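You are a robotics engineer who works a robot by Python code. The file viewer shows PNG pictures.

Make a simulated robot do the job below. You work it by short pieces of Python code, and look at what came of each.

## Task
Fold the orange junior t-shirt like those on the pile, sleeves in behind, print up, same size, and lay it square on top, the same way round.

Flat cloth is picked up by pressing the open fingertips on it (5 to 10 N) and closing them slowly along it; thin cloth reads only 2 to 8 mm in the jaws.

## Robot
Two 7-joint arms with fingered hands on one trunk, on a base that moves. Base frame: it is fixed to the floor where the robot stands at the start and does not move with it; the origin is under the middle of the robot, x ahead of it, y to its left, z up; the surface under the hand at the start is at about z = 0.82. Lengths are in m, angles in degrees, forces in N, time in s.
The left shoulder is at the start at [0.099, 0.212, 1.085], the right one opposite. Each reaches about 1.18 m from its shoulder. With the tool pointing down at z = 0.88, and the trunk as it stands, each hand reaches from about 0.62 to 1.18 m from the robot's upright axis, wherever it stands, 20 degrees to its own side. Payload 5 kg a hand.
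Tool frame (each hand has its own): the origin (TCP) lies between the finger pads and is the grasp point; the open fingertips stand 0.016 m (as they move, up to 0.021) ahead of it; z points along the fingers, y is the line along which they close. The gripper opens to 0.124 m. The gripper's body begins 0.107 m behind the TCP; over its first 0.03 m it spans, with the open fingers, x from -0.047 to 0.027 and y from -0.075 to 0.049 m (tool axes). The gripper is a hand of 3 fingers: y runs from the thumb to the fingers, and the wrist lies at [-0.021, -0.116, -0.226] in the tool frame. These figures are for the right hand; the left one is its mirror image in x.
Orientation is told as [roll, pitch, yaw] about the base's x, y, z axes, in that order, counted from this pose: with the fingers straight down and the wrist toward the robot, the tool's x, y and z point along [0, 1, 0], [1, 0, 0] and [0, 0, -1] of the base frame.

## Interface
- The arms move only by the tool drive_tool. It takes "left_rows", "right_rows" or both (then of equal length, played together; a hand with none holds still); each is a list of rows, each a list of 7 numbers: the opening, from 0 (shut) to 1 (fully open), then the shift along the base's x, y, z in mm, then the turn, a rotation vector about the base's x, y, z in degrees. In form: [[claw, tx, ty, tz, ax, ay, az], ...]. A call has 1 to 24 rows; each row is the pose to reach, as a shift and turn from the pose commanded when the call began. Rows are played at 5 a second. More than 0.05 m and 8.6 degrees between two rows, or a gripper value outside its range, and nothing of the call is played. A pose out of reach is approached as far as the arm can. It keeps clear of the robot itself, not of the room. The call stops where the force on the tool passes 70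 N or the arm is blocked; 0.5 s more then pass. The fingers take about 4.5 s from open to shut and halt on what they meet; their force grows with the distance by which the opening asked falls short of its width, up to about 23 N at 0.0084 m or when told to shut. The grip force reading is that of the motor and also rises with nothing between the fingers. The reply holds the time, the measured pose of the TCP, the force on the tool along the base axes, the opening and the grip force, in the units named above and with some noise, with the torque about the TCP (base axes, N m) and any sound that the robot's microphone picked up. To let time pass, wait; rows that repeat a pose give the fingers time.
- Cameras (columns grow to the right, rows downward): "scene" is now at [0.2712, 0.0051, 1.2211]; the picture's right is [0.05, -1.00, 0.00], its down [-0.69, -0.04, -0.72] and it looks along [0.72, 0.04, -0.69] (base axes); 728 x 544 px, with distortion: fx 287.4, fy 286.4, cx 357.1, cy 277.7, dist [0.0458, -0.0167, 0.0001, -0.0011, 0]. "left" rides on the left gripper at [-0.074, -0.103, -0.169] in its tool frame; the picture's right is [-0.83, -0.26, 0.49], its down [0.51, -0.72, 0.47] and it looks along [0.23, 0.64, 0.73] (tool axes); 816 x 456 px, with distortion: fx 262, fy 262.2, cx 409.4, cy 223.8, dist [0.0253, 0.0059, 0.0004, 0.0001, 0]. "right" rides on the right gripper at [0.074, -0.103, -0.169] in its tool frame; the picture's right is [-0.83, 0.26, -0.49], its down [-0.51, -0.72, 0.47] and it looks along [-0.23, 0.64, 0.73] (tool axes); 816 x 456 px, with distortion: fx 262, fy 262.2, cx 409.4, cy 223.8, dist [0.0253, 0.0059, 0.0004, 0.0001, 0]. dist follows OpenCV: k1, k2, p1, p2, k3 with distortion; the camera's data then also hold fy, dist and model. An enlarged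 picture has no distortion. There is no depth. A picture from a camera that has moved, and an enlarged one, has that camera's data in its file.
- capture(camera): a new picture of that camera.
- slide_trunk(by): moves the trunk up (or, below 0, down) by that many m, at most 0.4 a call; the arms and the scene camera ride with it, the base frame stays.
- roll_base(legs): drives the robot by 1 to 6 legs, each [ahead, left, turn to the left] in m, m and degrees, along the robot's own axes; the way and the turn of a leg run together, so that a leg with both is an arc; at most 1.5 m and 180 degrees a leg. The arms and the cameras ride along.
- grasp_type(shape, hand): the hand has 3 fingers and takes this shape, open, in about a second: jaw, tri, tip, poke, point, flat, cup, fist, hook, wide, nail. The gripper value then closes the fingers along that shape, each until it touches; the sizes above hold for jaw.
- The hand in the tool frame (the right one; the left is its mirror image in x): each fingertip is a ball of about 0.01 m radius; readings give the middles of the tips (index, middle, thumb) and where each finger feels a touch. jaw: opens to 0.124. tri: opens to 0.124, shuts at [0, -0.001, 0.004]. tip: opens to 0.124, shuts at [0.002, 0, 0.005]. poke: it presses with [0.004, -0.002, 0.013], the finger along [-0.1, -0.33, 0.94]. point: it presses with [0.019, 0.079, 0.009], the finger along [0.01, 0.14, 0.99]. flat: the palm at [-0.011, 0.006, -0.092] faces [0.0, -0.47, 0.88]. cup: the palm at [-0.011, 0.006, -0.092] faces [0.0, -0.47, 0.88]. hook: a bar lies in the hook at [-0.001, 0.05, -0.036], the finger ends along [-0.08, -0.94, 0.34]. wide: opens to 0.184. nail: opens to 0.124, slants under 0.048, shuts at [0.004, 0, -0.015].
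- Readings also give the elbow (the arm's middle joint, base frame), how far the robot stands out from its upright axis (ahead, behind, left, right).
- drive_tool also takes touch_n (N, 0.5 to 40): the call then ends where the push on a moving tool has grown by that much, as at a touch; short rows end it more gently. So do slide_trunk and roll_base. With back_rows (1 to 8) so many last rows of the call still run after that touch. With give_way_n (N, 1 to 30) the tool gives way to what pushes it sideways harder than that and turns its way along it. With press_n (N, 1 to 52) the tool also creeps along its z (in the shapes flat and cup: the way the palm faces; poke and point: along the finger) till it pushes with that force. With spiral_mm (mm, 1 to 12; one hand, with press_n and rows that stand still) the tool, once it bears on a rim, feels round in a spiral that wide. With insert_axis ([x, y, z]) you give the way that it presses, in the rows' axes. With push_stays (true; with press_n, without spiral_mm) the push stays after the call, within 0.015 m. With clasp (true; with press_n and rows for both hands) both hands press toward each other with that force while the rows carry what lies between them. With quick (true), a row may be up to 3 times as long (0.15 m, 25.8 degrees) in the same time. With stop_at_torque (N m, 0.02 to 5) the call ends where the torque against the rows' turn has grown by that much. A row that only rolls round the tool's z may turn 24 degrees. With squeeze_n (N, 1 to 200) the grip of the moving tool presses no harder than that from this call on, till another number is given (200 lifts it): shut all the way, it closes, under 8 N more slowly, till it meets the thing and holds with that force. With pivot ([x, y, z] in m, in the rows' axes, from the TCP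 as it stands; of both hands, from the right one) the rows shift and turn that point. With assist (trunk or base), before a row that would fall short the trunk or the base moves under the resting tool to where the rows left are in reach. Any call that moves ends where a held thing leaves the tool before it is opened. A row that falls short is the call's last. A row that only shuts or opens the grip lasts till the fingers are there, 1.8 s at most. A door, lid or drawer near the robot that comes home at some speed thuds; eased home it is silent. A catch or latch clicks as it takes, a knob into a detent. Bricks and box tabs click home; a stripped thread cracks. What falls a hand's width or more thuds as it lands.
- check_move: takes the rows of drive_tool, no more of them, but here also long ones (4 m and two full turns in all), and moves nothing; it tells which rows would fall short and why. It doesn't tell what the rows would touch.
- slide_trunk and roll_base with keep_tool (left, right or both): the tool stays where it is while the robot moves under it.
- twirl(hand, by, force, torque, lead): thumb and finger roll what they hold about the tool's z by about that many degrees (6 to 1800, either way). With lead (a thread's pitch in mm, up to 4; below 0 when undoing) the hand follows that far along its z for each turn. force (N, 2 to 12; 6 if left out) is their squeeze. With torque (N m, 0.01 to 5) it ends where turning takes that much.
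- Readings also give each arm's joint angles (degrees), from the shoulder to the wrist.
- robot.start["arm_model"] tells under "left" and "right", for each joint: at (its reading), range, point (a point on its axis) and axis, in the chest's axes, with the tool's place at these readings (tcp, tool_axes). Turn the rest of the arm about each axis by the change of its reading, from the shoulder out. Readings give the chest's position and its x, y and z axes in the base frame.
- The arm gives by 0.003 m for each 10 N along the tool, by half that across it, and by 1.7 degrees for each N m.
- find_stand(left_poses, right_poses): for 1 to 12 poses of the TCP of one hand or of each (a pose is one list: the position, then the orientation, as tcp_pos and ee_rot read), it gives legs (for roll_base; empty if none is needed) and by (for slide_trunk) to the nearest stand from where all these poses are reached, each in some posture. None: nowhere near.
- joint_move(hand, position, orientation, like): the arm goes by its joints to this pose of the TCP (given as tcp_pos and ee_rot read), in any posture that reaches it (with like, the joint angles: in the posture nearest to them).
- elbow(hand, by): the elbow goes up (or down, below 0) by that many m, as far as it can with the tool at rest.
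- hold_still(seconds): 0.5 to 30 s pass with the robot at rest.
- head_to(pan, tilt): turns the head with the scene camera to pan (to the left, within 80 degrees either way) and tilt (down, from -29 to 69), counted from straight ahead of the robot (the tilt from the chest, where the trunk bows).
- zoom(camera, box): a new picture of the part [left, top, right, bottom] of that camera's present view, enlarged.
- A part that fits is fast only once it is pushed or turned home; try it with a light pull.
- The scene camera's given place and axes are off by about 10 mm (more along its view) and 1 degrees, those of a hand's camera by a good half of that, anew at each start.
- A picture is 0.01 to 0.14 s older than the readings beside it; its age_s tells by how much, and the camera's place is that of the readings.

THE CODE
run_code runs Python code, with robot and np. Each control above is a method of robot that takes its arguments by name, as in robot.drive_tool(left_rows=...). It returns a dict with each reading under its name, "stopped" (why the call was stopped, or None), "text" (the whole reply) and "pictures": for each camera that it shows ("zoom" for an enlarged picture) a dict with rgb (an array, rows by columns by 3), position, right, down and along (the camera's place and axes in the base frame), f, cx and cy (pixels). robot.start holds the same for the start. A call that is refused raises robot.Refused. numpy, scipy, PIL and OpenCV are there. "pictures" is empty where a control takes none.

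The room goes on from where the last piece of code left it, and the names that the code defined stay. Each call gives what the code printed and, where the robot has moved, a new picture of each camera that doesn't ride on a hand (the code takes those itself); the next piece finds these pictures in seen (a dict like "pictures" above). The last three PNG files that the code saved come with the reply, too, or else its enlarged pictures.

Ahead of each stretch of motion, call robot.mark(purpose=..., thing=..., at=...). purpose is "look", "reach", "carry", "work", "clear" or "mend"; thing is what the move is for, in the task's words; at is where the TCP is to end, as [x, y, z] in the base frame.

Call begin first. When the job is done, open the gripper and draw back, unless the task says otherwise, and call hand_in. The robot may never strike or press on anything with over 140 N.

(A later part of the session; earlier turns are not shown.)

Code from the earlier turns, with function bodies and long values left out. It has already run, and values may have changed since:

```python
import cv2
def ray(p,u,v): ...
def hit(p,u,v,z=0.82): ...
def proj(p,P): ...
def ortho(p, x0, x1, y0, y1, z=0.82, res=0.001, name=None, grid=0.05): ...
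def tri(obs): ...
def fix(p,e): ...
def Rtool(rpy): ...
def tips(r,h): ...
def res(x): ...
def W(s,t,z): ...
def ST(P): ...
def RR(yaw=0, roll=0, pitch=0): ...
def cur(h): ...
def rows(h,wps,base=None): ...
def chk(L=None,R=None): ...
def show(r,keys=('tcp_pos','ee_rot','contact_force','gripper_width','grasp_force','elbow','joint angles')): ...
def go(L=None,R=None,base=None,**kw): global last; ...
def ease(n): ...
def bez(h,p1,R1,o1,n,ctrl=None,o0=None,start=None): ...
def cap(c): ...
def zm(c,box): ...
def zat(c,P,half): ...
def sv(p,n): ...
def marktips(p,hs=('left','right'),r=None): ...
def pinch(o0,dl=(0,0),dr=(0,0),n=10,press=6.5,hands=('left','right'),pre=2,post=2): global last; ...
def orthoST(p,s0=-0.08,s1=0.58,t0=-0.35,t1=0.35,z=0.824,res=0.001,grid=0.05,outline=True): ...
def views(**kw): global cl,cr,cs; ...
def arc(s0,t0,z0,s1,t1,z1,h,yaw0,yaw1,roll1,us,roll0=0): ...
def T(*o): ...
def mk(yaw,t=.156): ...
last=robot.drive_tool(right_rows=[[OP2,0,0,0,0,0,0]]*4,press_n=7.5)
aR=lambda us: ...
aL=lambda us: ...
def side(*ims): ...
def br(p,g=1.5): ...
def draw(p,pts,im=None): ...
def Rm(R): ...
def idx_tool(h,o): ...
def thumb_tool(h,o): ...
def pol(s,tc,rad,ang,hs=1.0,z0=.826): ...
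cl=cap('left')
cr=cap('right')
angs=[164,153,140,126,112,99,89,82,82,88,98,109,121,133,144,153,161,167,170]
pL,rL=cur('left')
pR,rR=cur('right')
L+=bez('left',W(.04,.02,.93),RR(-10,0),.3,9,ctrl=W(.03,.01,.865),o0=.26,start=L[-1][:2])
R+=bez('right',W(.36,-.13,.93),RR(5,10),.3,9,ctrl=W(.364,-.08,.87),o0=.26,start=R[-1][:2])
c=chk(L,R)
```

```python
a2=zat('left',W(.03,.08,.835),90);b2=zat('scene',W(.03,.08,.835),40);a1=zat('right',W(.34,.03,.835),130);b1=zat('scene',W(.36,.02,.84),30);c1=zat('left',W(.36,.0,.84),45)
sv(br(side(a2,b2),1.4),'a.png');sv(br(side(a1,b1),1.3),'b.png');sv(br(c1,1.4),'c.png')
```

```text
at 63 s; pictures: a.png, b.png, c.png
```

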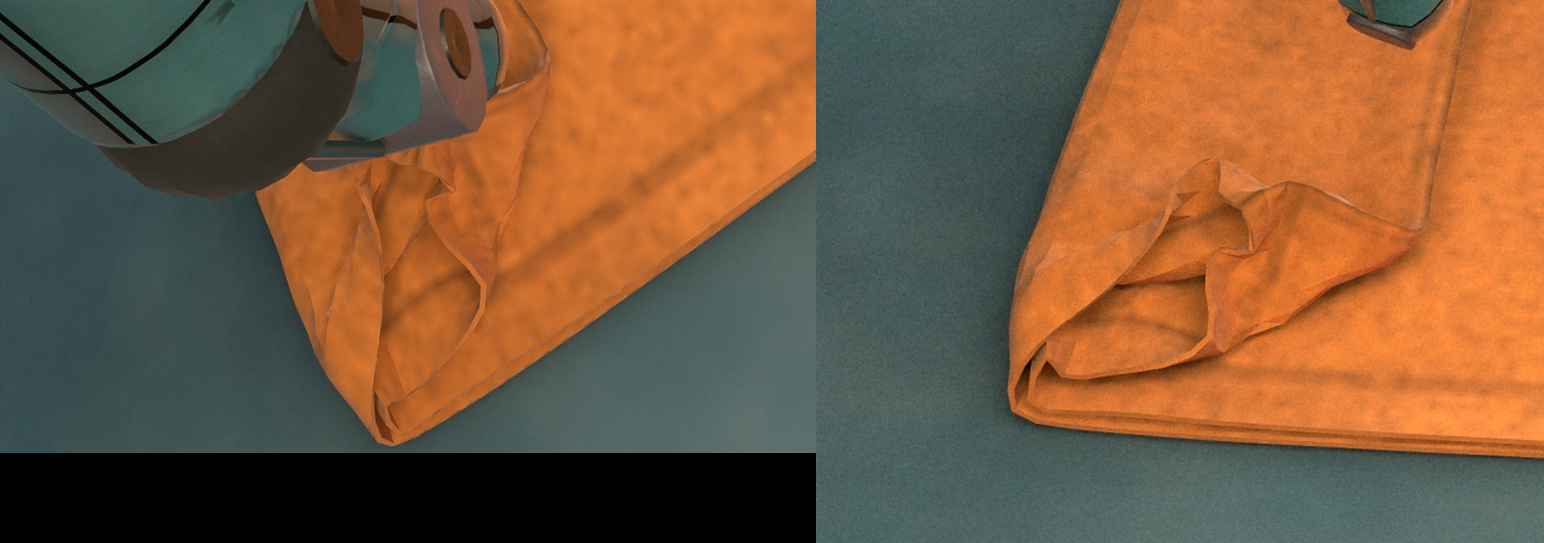

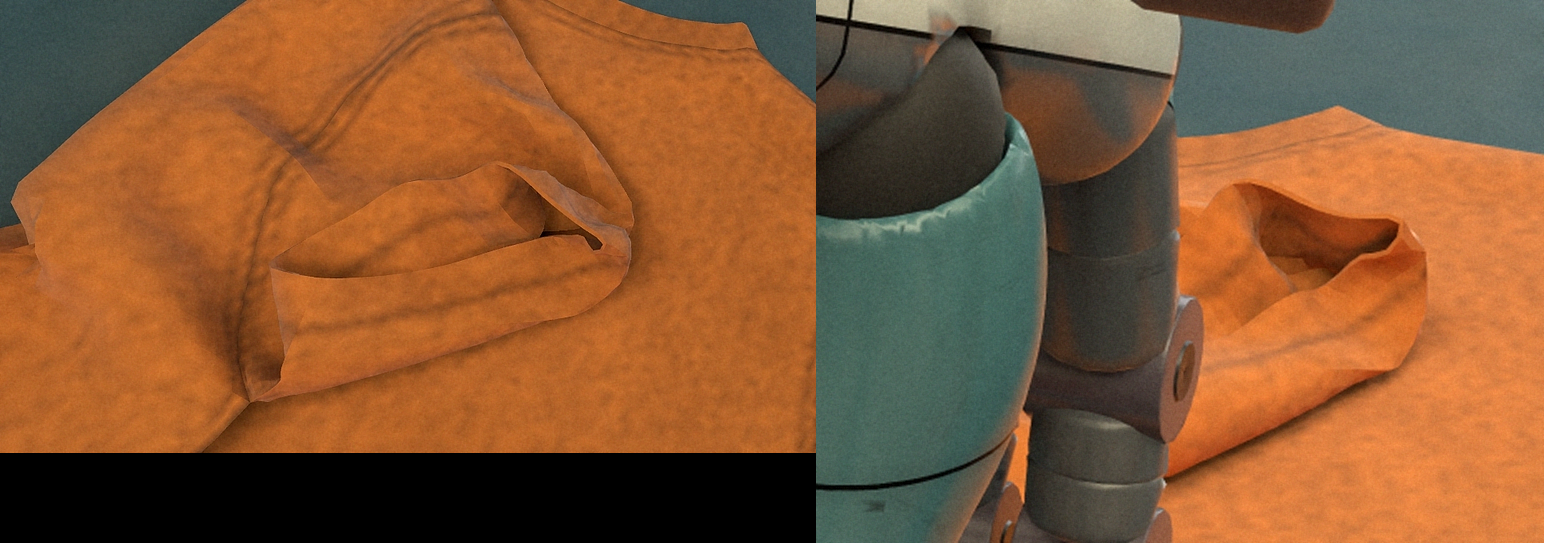

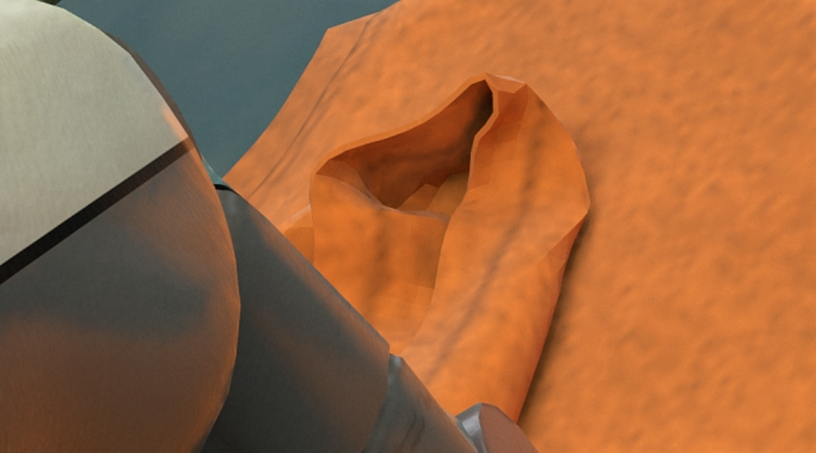

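```python
print('ear tip',T((a2,383,160),(b2,1212-816,158)))
print('ear v',T((a2,430,200),(b2,1218-816,252)),T((a2,485,287),(b2,1212-816,338)))
print('ear crease end',T((a2,549,55),(b2,1428-816,228)))
print('fold corner',T((a2,389,445),(b2,1022-816,420)))
print('cuff inner top',T((a1,499,163),(b1,1232-816,183),(c1,313,172)))
print('cuff corner',T((a1,626,232),(b1,1402-816,220),(c1,486,75)))
print('cuff base',T((b1,1400-816,365),(c1,590,205)))
print('cuff lo',ST(hit(a1,271,266,.845)),'armpit',ST(hit(a1,248,400,.83)))
zz=zat('scene',W(.2,-.05,.83),110); sv(orthoST(zz,res=0.0007),'o.png')
```

```text
ear tip (array([0.0343, 0.069 , 0.8649]), [np.float64(0.0022), np.float64(0.0022)])
ear v (array([0.0301, 0.0703, 0.8428]), [np.float64(0.0011), np.float64(0.0011)]) (array([0.0089, 0.0675, 0.8401]), [np.float64(0.0005), np.float64(0.0005)])
ear crease end (array([0.0402, 0.0288, 0.8435]), [np.float64(0.0), np.float64(0.0)])
fold corner (array([-0.0019,  0.1072,  0.8251]), [np.float64(0.0009), np.float64(0.0009)])
cuff inner top (array([0.3607, 0.0082, 0.8646]), [np.float64(0.0001), np.float64(0.0006), np.float64(0.0005)])
cuff corner (array([ 0.3647, -0.0311,  0.8541]), [np.float64(0.001), np.float64(0.0015), np.float64(0.0007)])
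cuff base (array([ 0.3263, -0.0315,  0.8393]), [np.float64(0.0004), np.float64(0.0004)])
cuff lo [0.31268904 0.04219948] armpit [0.2846278  0.02666213]
at 63 s; pictures: o.png
```

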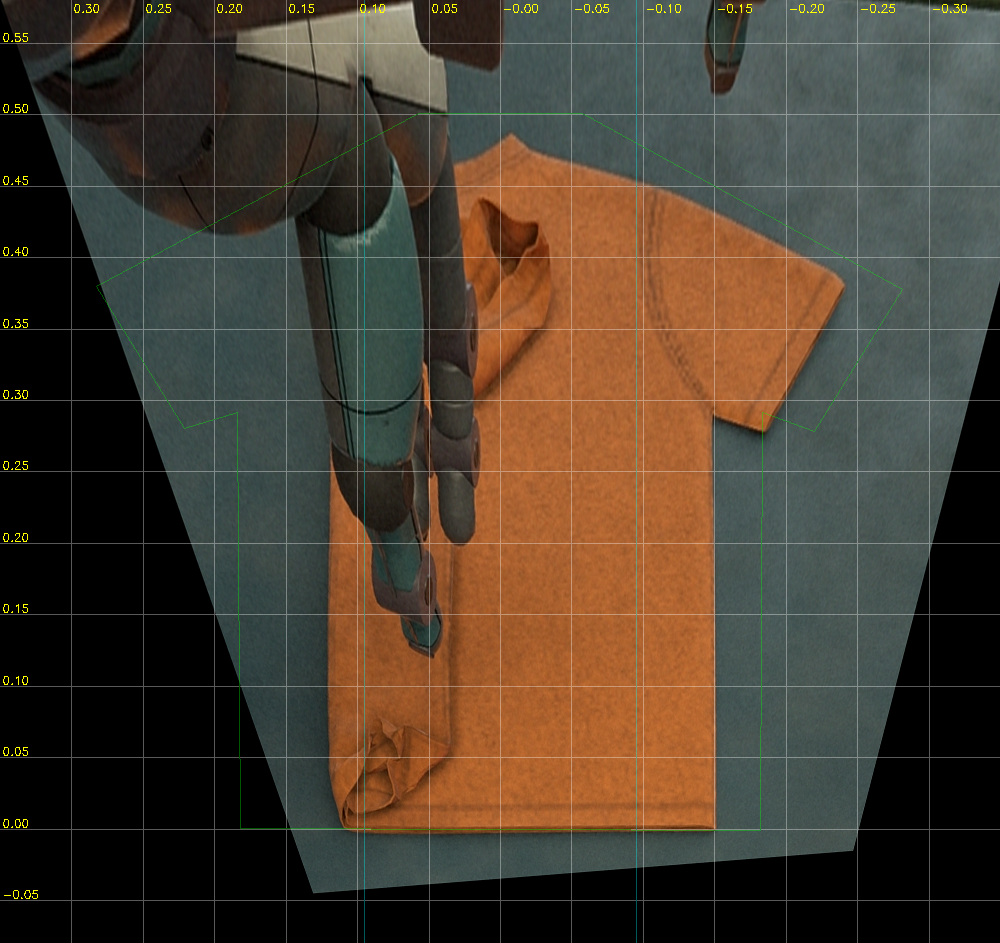

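```python
oL=0.010/0.124;oR=0.03/0.124
L=bez('left',W(.060,.094,.858),RR(-45),oL,9,ctrl=W(.065,.11,.925)); R=bez('right',W(.368,.040,.857),RR(-42),oR,9,ctrl=W(.375,.05,.945))
for u in np.arange(1,10)/9:
    L.append((W(.060-.075*u,.094-.078*u,.858-.016*np.clip((u-.15)/.7,0,1)),RR(-45),oL))
    R.append((W(.368-.062*u,.040-.090*u,.857-.010*np.clip((u-.25)/.6,0,1)),RR(-42),oR))
L+=bez('left',W(-.005,-.04,.905),RR(-60),.25,5,ctrl=W(-.03,0,.86),o0=oL,start=L[-1][:2])
R+=bez('right',W(.33,-.15,.91),RR(-32),.3,5,ctrl=W(.298,-.075,.865),o0=oR,start=R[-1][:2])
c=chk(L,R)
if 'every row is in reach' in c['text']:
    robot.mark(purpose='work',thing='smooth the folded left sleeve and hem corner',at=R[17][0].tolist())
    go(L,R)
    sv(cv2.resize(views(),None,fx=.85,fy=.85,interpolation=cv2.INTER_AREA),'o.png'); sv(np.vstack([cl['rgb'],cr['rgb']]),'lr.png'); sv(zat('scene',W(.15,.07,.85),110),'s.png')
```

```text
every row is in reach
left fingertips at the last pose, as now bent (base frame): [[0.628, -0.025, 0.9], [0.649, -0.014, 0.9], [0.608, 0.029, 0.902]]
right fingertips at the last pose, as now bent (base frame): [[0.982, -0.126, 0.904], [0.968, -0.147, 0.904], [0.929, -0.102, 0.906]]
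t 66.5 stopped stopped in row 16 (left hand): the held thing left the tool; the commanded pose is now the measured one
  left tcp_pos=[0.6344, 0.0804, 0.8449] ee_rot=[0.4, 0.3, -46.8] contact_force=[0.0, 0.0, 0.0] gripper_width=0.0099 grasp_force=0.1 elbow=[0.4012, 0.5851, 1.1079] joint angles=[131.9, 55.2, -98.2, 127.5, 71.3, -52.9, 32.3] st [0.0052 0.0373]
  right tcp_pos=[0.9504, 0.008, 0.848] ee_rot=[-0.2, 0.1, -43.8] contact_force=[0.0, 0.0, -0.1] gripper_width=0.0315 grasp_force=0.1 elbow=[0.5759, -0.2728, 1.085] joint angles=[126.6, 11.6, -91.8, 67.5, -125.5, 94.8, -81.4] st [ 0.3234 -0.0247]
   ["left joints allow a turn about the tool's z of: [120.0, -110.0]", "right joints allow a turn about the tool's z of: [60.0, -80.0]", 'stopped in row 16 (left hand): the held thing left the tool; the commanded pose is now the measured one']
at 67 s; pictures: scene, o.png, lr.png, s.png
```

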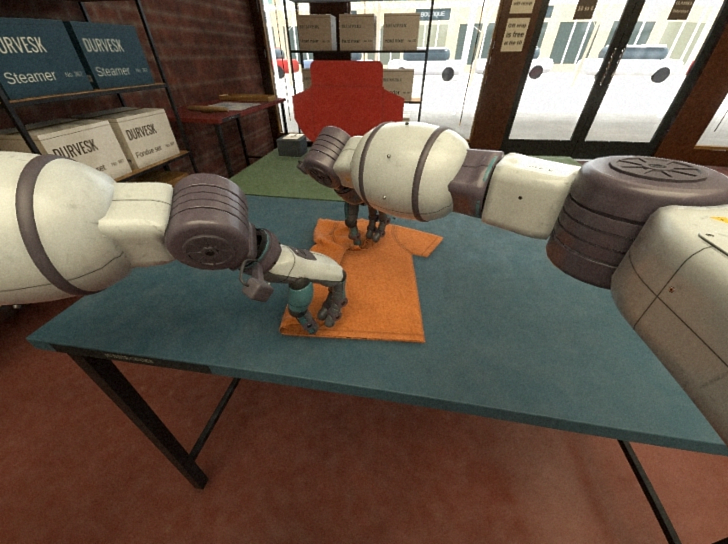

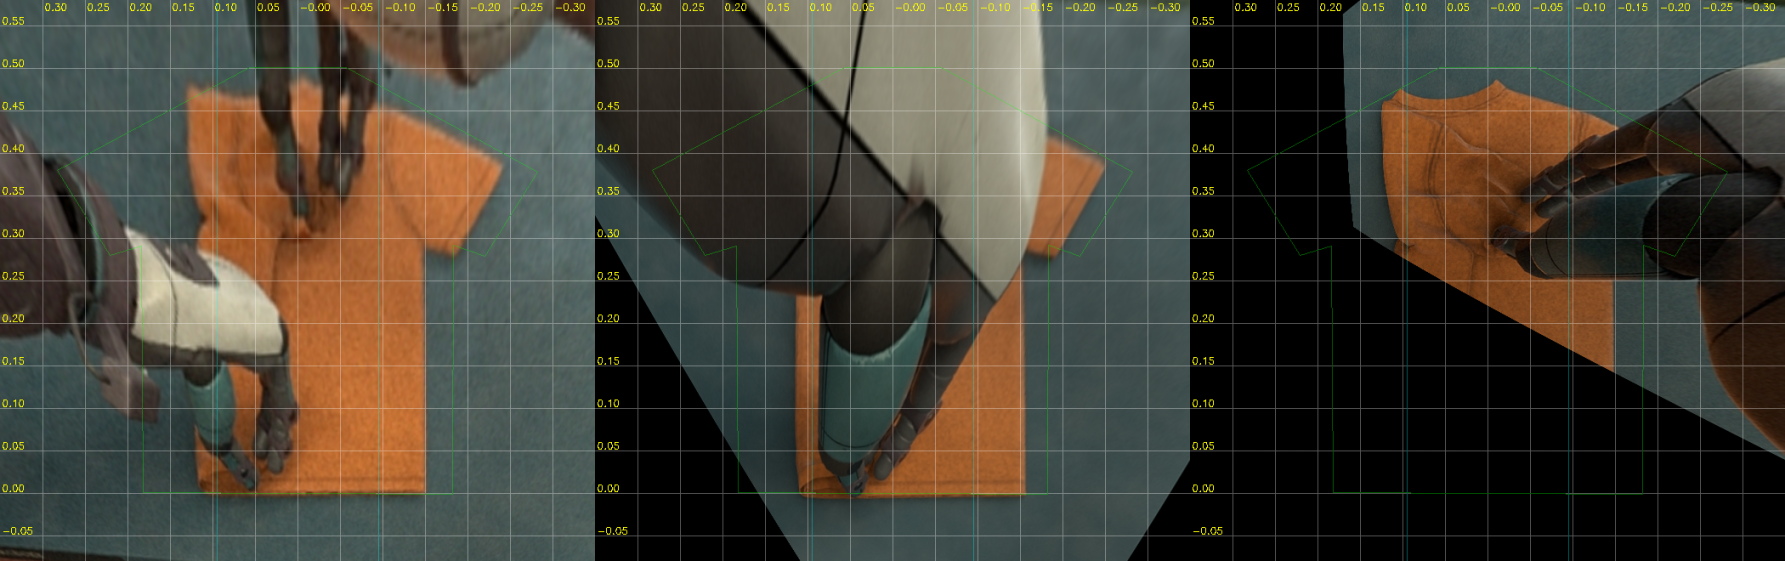

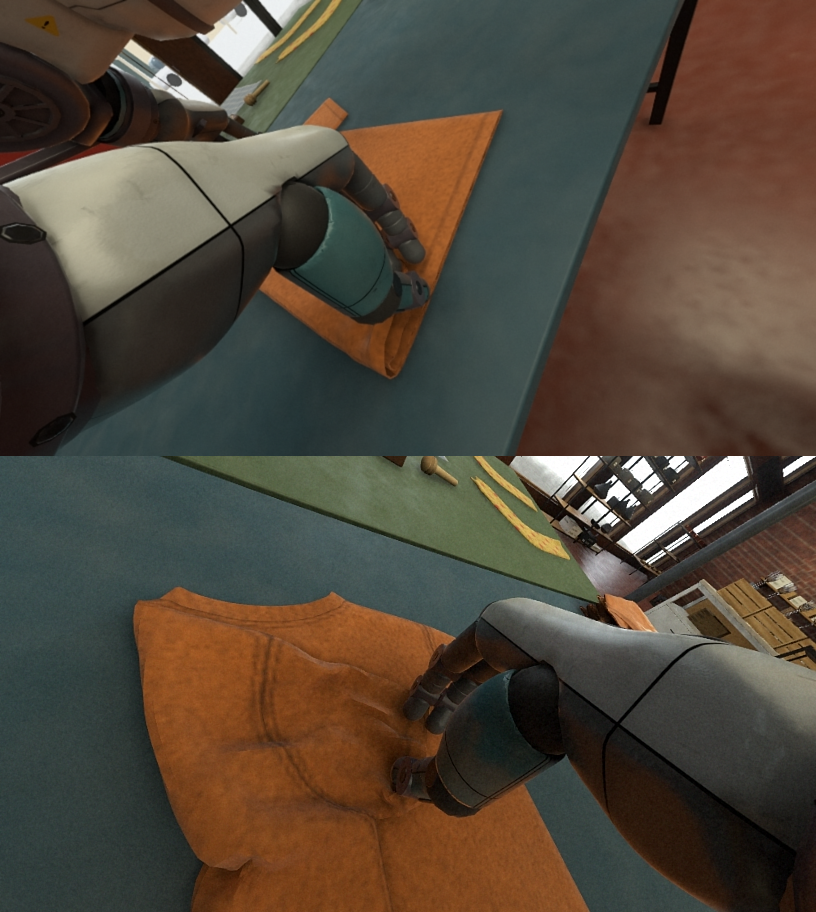

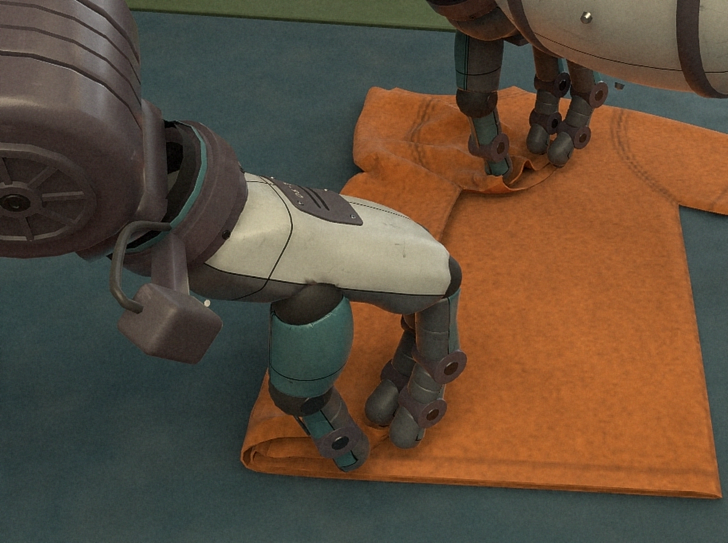

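```python
L=[(W(-.005,.027,.843),RR(-45),oL),(W(-.014,.017,.843),RR(-45),oL),(W(-.02,.008,.846),RR(-45),oL)]
R=[(W(.317,-.036,.846),RR(-42),oR),(W(.310,-.047,.845),RR(-42),oR),(W(.304,-.058,.846),RR(-42),oR)]
L+=bez('left',W(.0,-.05,.905),RR(-60),.25,6,ctrl=W(-.03,-.01,.87),o0=oL,start=L[-1][:2])
R+=bez('right',W(.34,-.17,.905),RR(-32),.3,6,ctrl=W(.298,-.085,.87),o0=oR,start=R[-1][:2])
c=chk(L,R)
if 'every row is in reach' in c['text']:
    robot.mark(purpose='work',thing='smooth the folded left sleeve and hem corner',at=R[-1][0].tolist())
    go(L,R)
    sv(cv2.resize(views(),None,fx=.85,fy=.85,interpolation=cv2.INTER_AREA),'o.png'); sv(np.vstack([cl['rgb'],cr['rgb']]),'lr.png'); sv(zat('scene',W(.15,.07,.85),110),'s.png')
```

```text
every row is in reach
left fingertips at the last pose, as now bent (base frame): [[0.626, -0.023, 0.9], [0.648, -0.013, 0.9], [0.619, 0.007, 0.901]]
right fingertips at the last pose, as now bent (base frame): [[0.988, -0.144, 0.9], [0.974, -0.165, 0.9], [0.94, -0.123, 0.902]]
t 68.8 stopped None
  left tcp_pos=[0.626, -0.0077, 0.9043] ee_rot=[0.1, 0.2, -61.7] contact_force=[0.2, -0.3, 0.1] gripper_width=0.0311 grasp_force=0.1 elbow=[0.457, 0.5261, 1.1388] joint angles=[135.5, 45.3, -94.4, 122.8, 85.0, -53.1, 19.4] st [-0.0003 -0.051 ]
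  right tcp_pos=[0.9613, -0.1383, 0.9048] ee_rot=[-0.1, 0.2, -34.0] contact_force=[0.0, -0.3, -0.1] gripper_width=0.0367 grasp_force=0.0 elbow=[0.5391, -0.4019, 1.113] joint angles=[130.1, 27.6, -90.5, 76.7, -123.5, 87.6, -96.7] st [ 0.3391 -0.1705]
   ["left joints allow a turn about the tool's z of: [150.0, -160.0]", "right joints allow a turn about the tool's z of: [80.0, -60.0]"]
at 69 s; pictures: scene, o.png, lr.png, s.png
```

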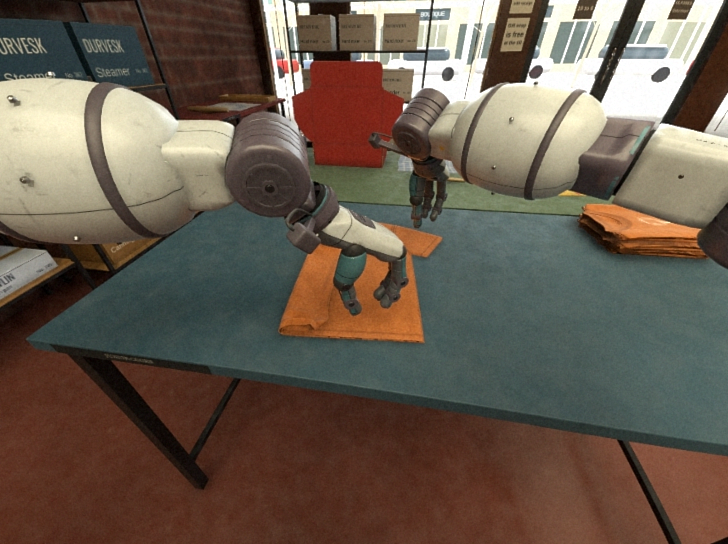

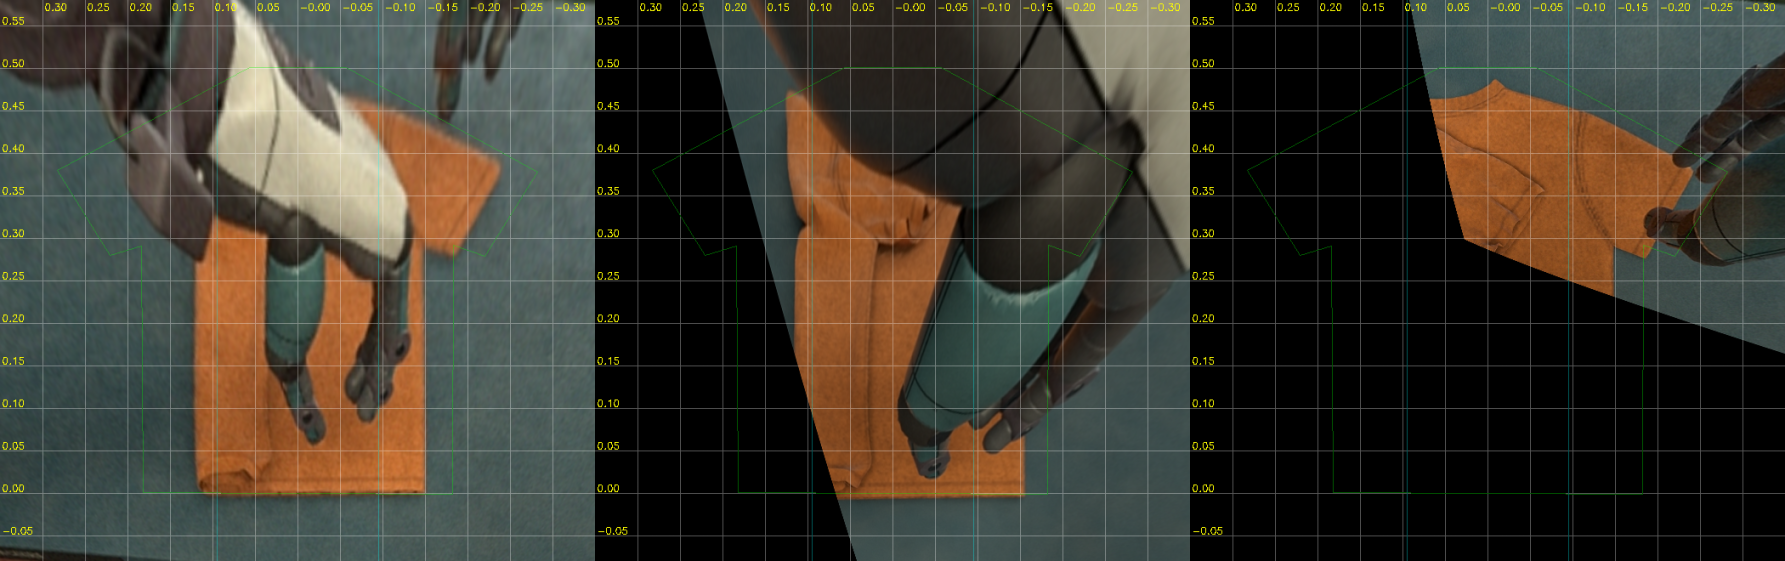

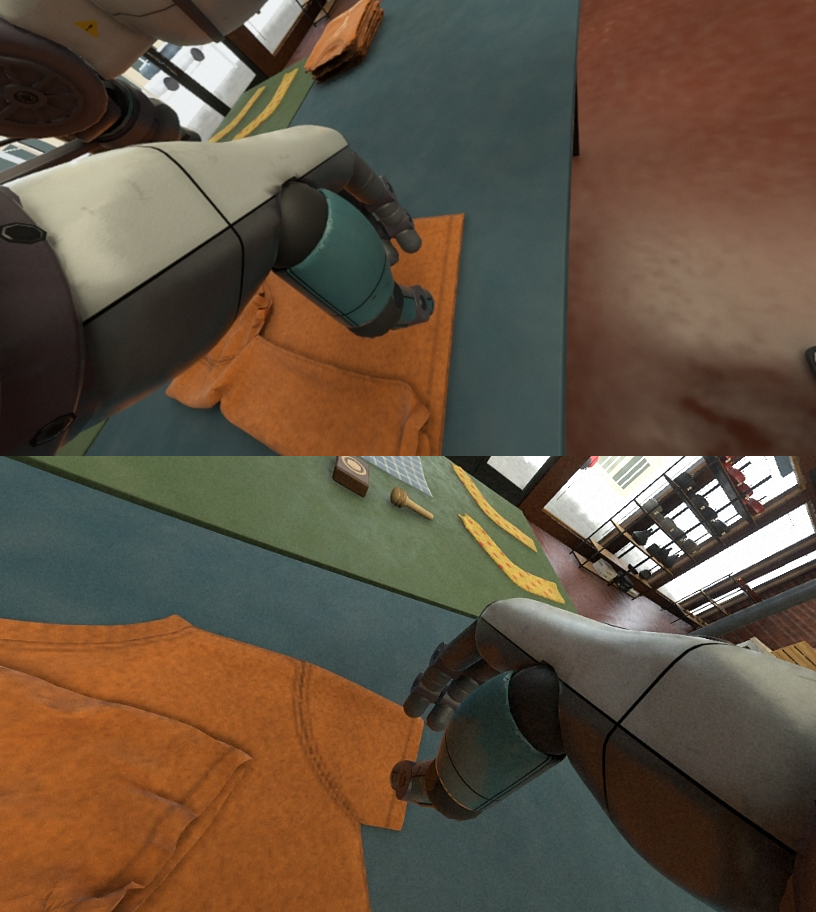

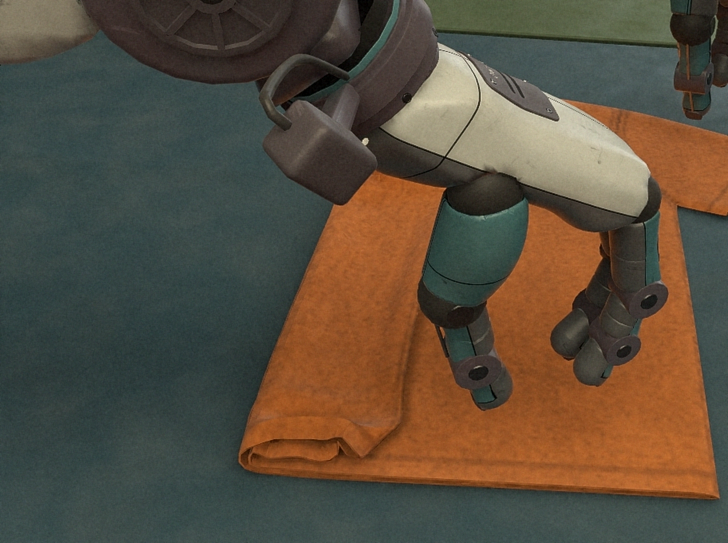

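```python
OP5=0.037/0.124
hi=np.array([.382,-.240]);lo=np.array([.278,-.186]);u_=(hi-lo)/np.linalg.norm(hi-lo);n_=np.array([-u_[1],u_[0]])
cR=hi-0.021*u_+0.034*n_; print(cR)
pl=W(.021,-.121,.856);pr=W(cR[0],cR[1],.858)
L=bez('left',pl,RR(-90),OP5,8,ctrl=pl+[0,0.01,0.04]);R=bez('right',pr,RR(-62),OP5,8,ctrl=pr+[0,0,0.04])
c=chk(L+[(W(.024,-.097,.836),RR(-90),0),(W(.028,-.068,.87),RR(-90,-8),0),(W(.028,-.03,.848),RR(-90,-15),0)],R+[(W(.391,-.179,.838),RR(-62),0),(W(.38,-.063,.945),RR(-62,-8),0),(W(.38,.055,.855),RR(-62,-15),0)])
```

```text
[ 0.3790303  -0.20014801]
right hand would fall short: row 11 (row 11: the arm is stretched; short by 0.063 m and 3.0 degrees; the last pose is in reach with the trunk moved by -0.15 m; with assist the robot looks for a place from which the rows are in reach)
left fingertips at the last pose, as now bent (base frame): [[0.645, -0.012, 0.85], [0.67, -0.013, 0.85], [0.656, 0.037, 0.838]]
right fingertips at the last pose, as now bent (base frame): [[1.031, 0.064, 0.856], [1.008, 0.054, 0.859], [0.997, 0.111, 0.846]]
at 69 s; pictures: scene
```

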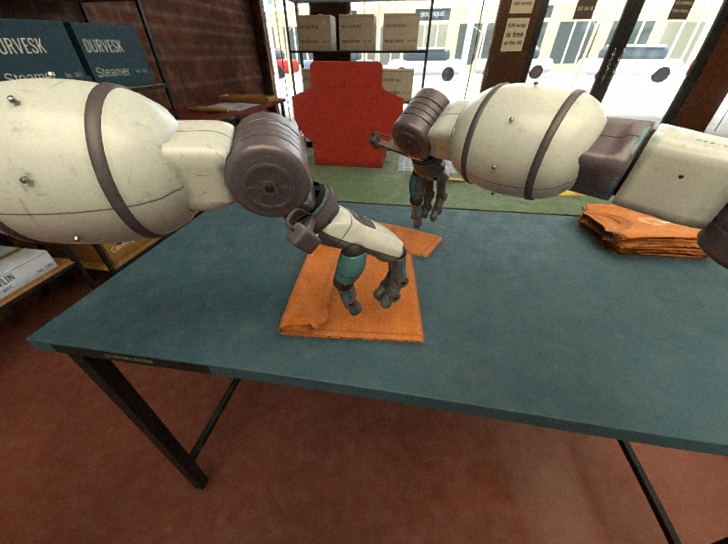

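```python
for yw,ro in((-55,5),(-50,0),(-40,0),(-35,-10)):
    print(yw,ro); c=robot.check_move(left_rows=rows('left',L+[(W(.024,-.097,.836),RR(-90),0),(W(.028,-.068,.87),RR(-90,-8),0),(W(.028,-.03,.848),RR(-90,-15),0)]),right_rows=rows('right',R+[(W(.391,-.179,.838),RR(-62),0),(W(.38,-.063,.945),RR((yw-62)/2,ro/2),0),(W(.38,.06,.855),RR(yw,ro),0)])); print(c['text'].split('\n')[0])
```

```text
-55 5
every row is in reach
-50 0
every row is in reach
-40 0
every row is in reach
-35 -10
every row is in reach
at 69 s; pictures: scene
```

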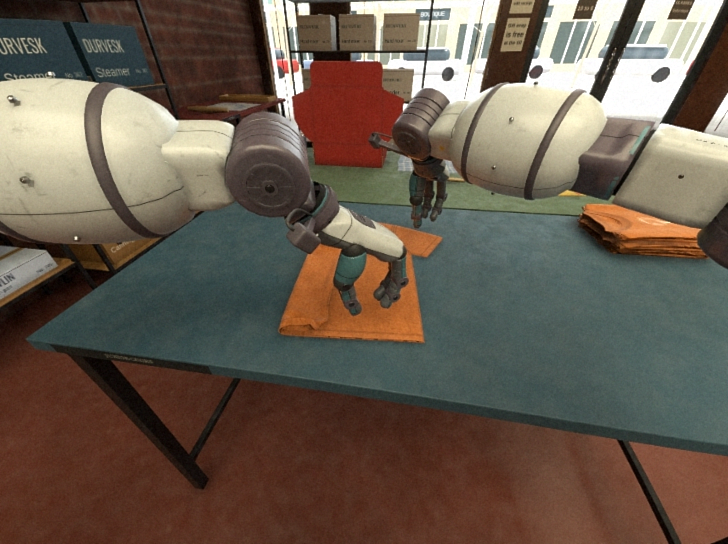

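```python
robot.mark(purpose='reach',thing='right sleeve and right hem corner of the orange t-shirt',at=pr.tolist())
go(L,R)
def orthotips(p,h,s0,s1,t0,t1,res=0.0004,z=.824):
    im=orthoST(p,s0=s0,s1=s1,t0=t0,t1=t1,res=res,grid=0.02,outline=False,z=z)
    for P in tips(last,h):
        s,t=ST(P); cv2.circle(im,(int((t1-t)/res),int((s1-s)/res)),int(0.009/res),(0,255,0),1)
    return br(im,1.3)
cl=cap('left');cr=cap('right')
sv(side(orthotips(cl,'left',-.05,.15,-.22,-.02),orthotips(cr,'right',.26,.46,-.28,-.08)),'o.png'); sv(np.vstack([cl['rgb'],cr['rgb']]),'lr.png')
```

```text
t 70.7 stopped None
  left tcp_pos=[0.6453, -0.0778, 0.8563] ee_rot=[-0.1, -0.3, -92.0] contact_force=[0.3, -0.1, 0.0] gripper_width=0.0361 grasp_force=0.0 elbow=[0.5141, 0.453, 1.0849] joint angles=[126.6, 34.5, -90.6, 108.5, 103.5, -54.4, -22.4] st [ 0.0213 -0.1204]
  right tcp_pos=[1.001, -0.1689, 0.8576] ee_rot=[0.0, -0.2, -63.7] contact_force=[0.2, 0.0, -0.1] gripper_width=0.0367 grasp_force=0.1 elbow=[0.5659, -0.3259, 1.0891] joint angles=[127.2, 18.0, -91.9, 57.4, -124.8, 97.1, -79.0] st [ 0.3798 -0.1998]
   ["left joints allow a turn about the tool's z of: [60.0, -160.0]", "right joints allow a turn about the tool's z of: [40.0, -90.0]"]
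at 71 s; pictures: scene, o.png, lr.png
```

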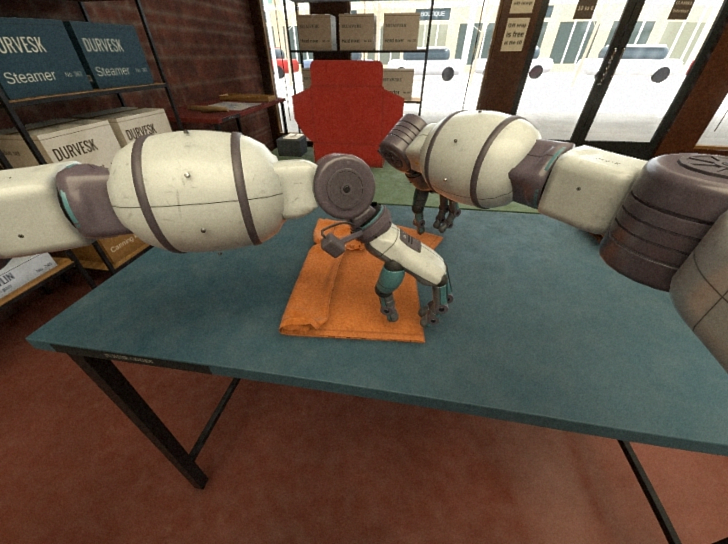

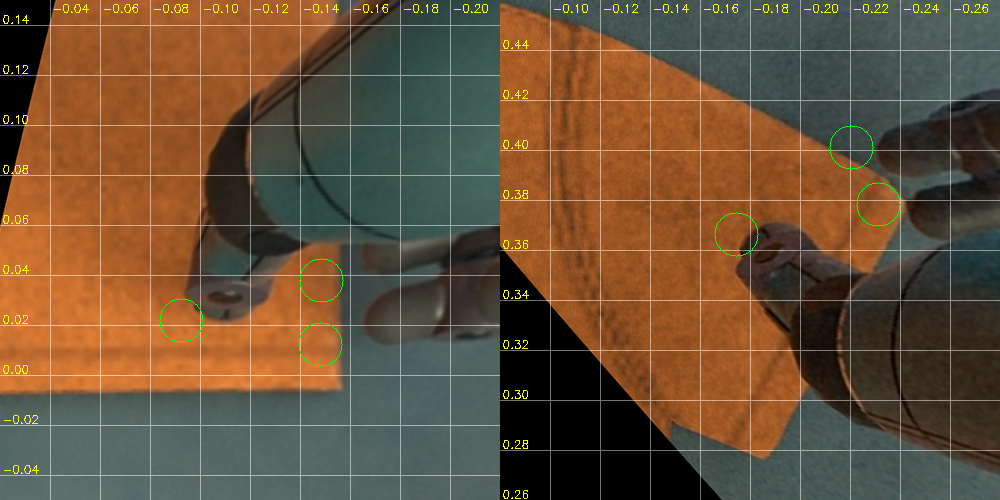

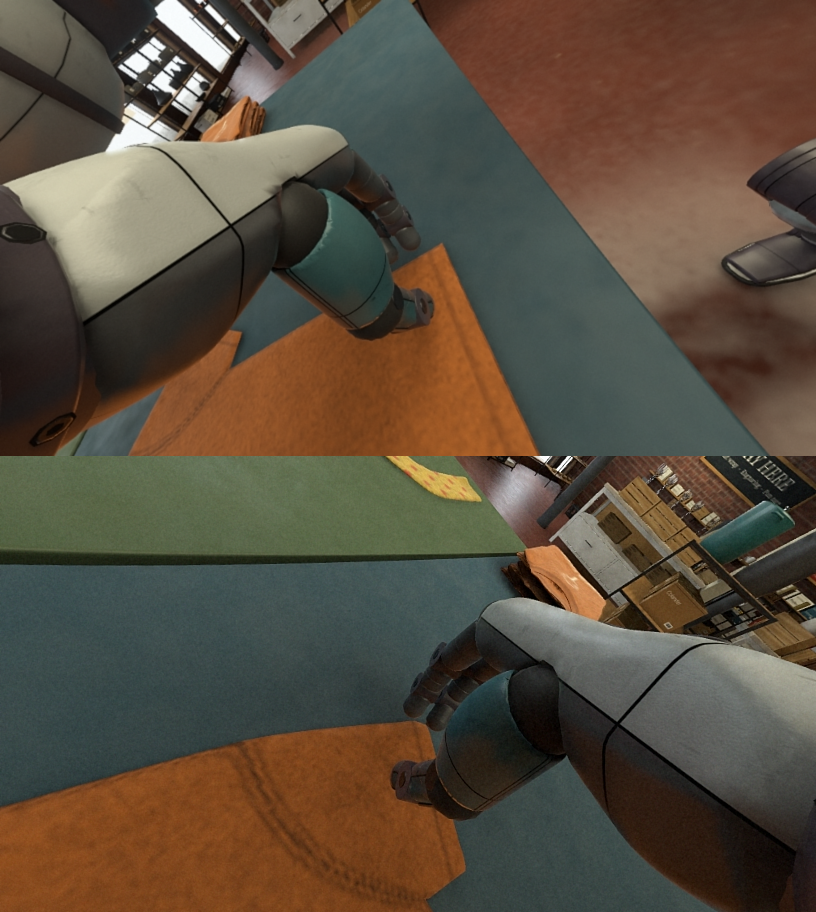

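```python
pl=W(.021,-.1205,.841)
for yw in(-100,-92,-85):
    Rk=RR(yw); I=np.r_[hi-0.015*u_+0.008*n_]; Ip=W(I[0],I[1],0); pr=Ip-Rm(Rk)@np.array([.008,.028,0]); pr[2]=.843
    L=bez('left',pl,RR(-90),OP5,7,o0=OP5);R=bez('right',pr,Rk,OP5,7,ctrl=pr+[0,0,0.015],o0=OP5)
    shR=-(Rm(Rk)@[0,1,0])*0.0245
    c=chk(L+[(W(.021,-.097,.836),RR(-90),0),(W(.028,-.068,.87),RR(-90,-8),0),(W(.028,-.03,.848),RR(-90,-15),0)],R+[(pr+shR-[0,0,.006],Rk,0),(W(.37,-.063,.945),RR(-65),0),(W(.37,.06,.855),RR(-48),0)])
    if 'every row is in reach' in c['text']: break
print(yw,ST(pr))
if 'every row is in reach' in c['text']:
    robot.mark(purpose='reach',thing='right sleeve and right hem corner of the orange t-shirt',at=pr.tolist())
    go(L,R)
    last=robot.drive_tool(left_rows=[[OP5,0,0,0,0,0,0]]*5,right_rows=[[OP5,0,0,0,0,0,0]]*5,press_n=7.5); show(last)
    sv(br(side(zat('left',last['left_tcp_pos'],120),zat('scene',last['left_tcp_pos'],45)),1.3),'a.png');sv(br(zat('right',last['right_tcp_pos'],130),1.3),'b.png')
```

```text
every row is in reach
left fingertips at the last pose, as now bent (base frame): [[0.645, -0.016, 0.85], [0.67, -0.016, 0.85], [0.656, 0.038, 0.837]]
right fingertips at the last pose, as now bent (base frame): [[1.024, 0.076, 0.851], [1.005, 0.059, 0.851], [0.981, 0.113, 0.853]]
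-100 [ 0.36935777 -0.197024  ]
t 72.5 stopped None
  left tcp_pos=[0.6454, -0.0779, 0.8412] ee_rot=[-0.1, 0.2, -91.9] contact_force=[0.2, -0.3, 0.1] gripper_width=0.0361 grasp_force=0.0 elbow=[0.5159, 0.4511, 1.082] joint angles=[126.4, 34.2, -92.1, 108.3, 102.7, -53.4, -22.3] st [ 0.0214 -0.1205]
  right tcp_pos=[0.9904, -0.1666, 0.8438] ee_rot=[0.0, 0.3, -102.1] contact_force=[0.3, -0.3, -0.1] gripper_width=0.0367 grasp_force=0.0 elbow=[0.579, -0.208, 1.076] joint angles=[125.4, 3.8, -89.7, 29.3, -121.1, 110.8, -57.9] st [ 0.3691 -0.1979]
   ["left joints allow a turn about the tool's z of: [50.0, -80.0]", "right joints allow a turn about the tool's z of: [0.0, -130.0]"]
t 74.0 stopped None
  left tcp_pos=[0.6445, -0.0779, 0.834] ee_rot=[0.1, 0.3, -91.9] contact_force=[0.6, -0.1, 7.6] gripper_width=0.038 grasp_force=0.2 elbow=[0.5161, 0.4501, 1.078] joint angles=[125.7, 34.1, -92.3, 108.3, 101.9, -53.1, -22.3] st [ 0.0205 -0.1205]
  right tcp_pos=[0.9901, -0.1658, 0.8397] ee_rot=[0.3, 0.1, -102.0] contact_force=[1.4, -0.2, 8.1] gripper_width=0.0376 grasp_force=0.1 elbow=[0.579, -0.2059, 1.073] joint angles=[125.1, 3.6, -89.9, 29.0, -121.3, 110.3, -57.9] st [ 0.3688 -0.1971]
   ["left joints allow a turn about the tool's z of: [50.0, -80.0]", "right joints allow a turn about the tool's z of: [0.0, -130.0]"]
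at 74 s; pictures: scene, a.png, b.png
```

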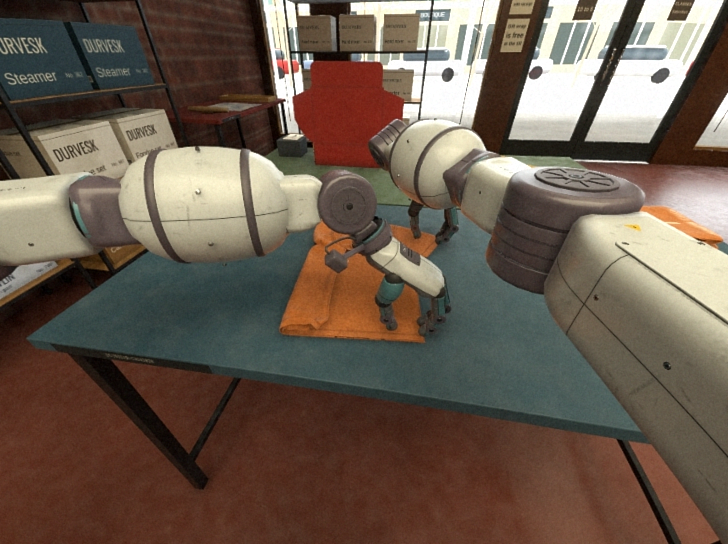

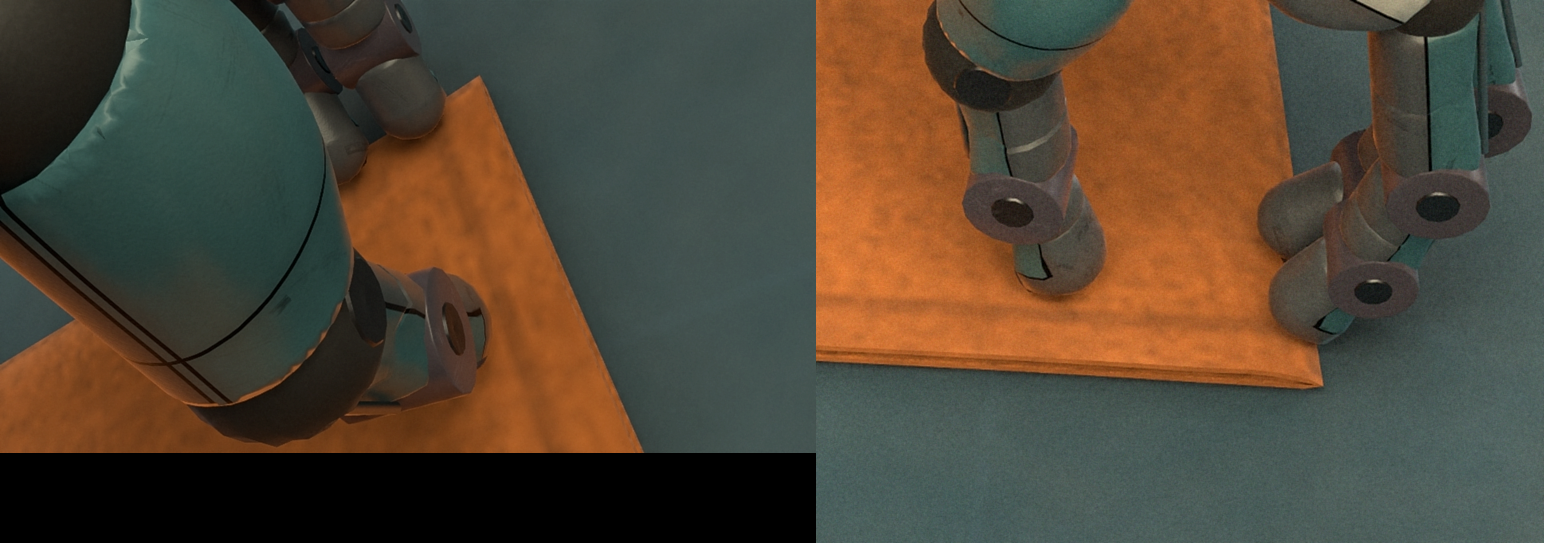

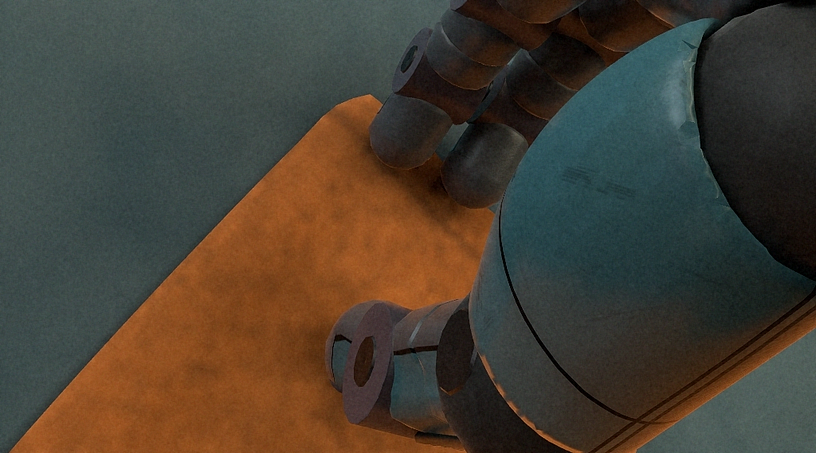

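```python
robot.mark(purpose='work',thing='pinch the right sleeve and right hem corner',at=(pr+shR).tolist())
shL=-(Rm(RR(-90))@[0,1,0])*0.023
pinch(OP5,dl=shL[:2],dr=shR[:2]*0.9,n=11,press=8,pre=0,post=3)
sv(br(side(zat('left',last['left_tcp_pos'],120),zat('scene',last['left_tcp_pos'],45)),1.3),'a.png');sv(br(zat('right',last['right_tcp_pos'],130),1.3),'b.png')
sv(cv2.resize(views(),None,fx=.85,fy=.85,interpolation=cv2.INTER_AREA),'o.png')
```

```text
t 77.3 stopped None
  left tcp_pos=[0.645, -0.0561, 0.833] ee_rot=[0.0, -0.1, -91.8] contact_force=[0.9, -2.6, 7.3] gripper_width=0.0088 grasp_force=23.3 elbow=[0.504, 0.469, 1.0719] joint angles=[124.8, 36.7, -91.4, 109.2, 102.6, -53.7, -24.3] st [ 0.0203 -0.0987]
  right tcp_pos=[0.9947, -0.1445, 0.8391] ee_rot=[0.4, 0.0, -102.0] contact_force=[1.5, -1.2, 10.0] gripper_width=0.0044 grasp_force=23.1 elbow=[0.5769, -0.1648, 1.073] joint angles=[125.1, -1.3, -90.5, 21.6, -121.6, 108.7, -60.0] st [ 0.3727 -0.1756]
   ["left joints allow a turn about the tool's z of: [50.0, -80.0]", "right joints allow a turn about the tool's z of: [0.0, -130.0]"]
[[-0.008, 0.0142, 0.004], [0.0159, 0.0103, 0.003], [-0.0008, -0.0054, 0.0018]] [[0.0078, 0.0112, 0.0049], [-0.0153, 0.0073, 0.0025], [0.0005, -0.0057, 0.0022]]
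at 78 s; pictures: scene, a.png, b.png, o.png
```

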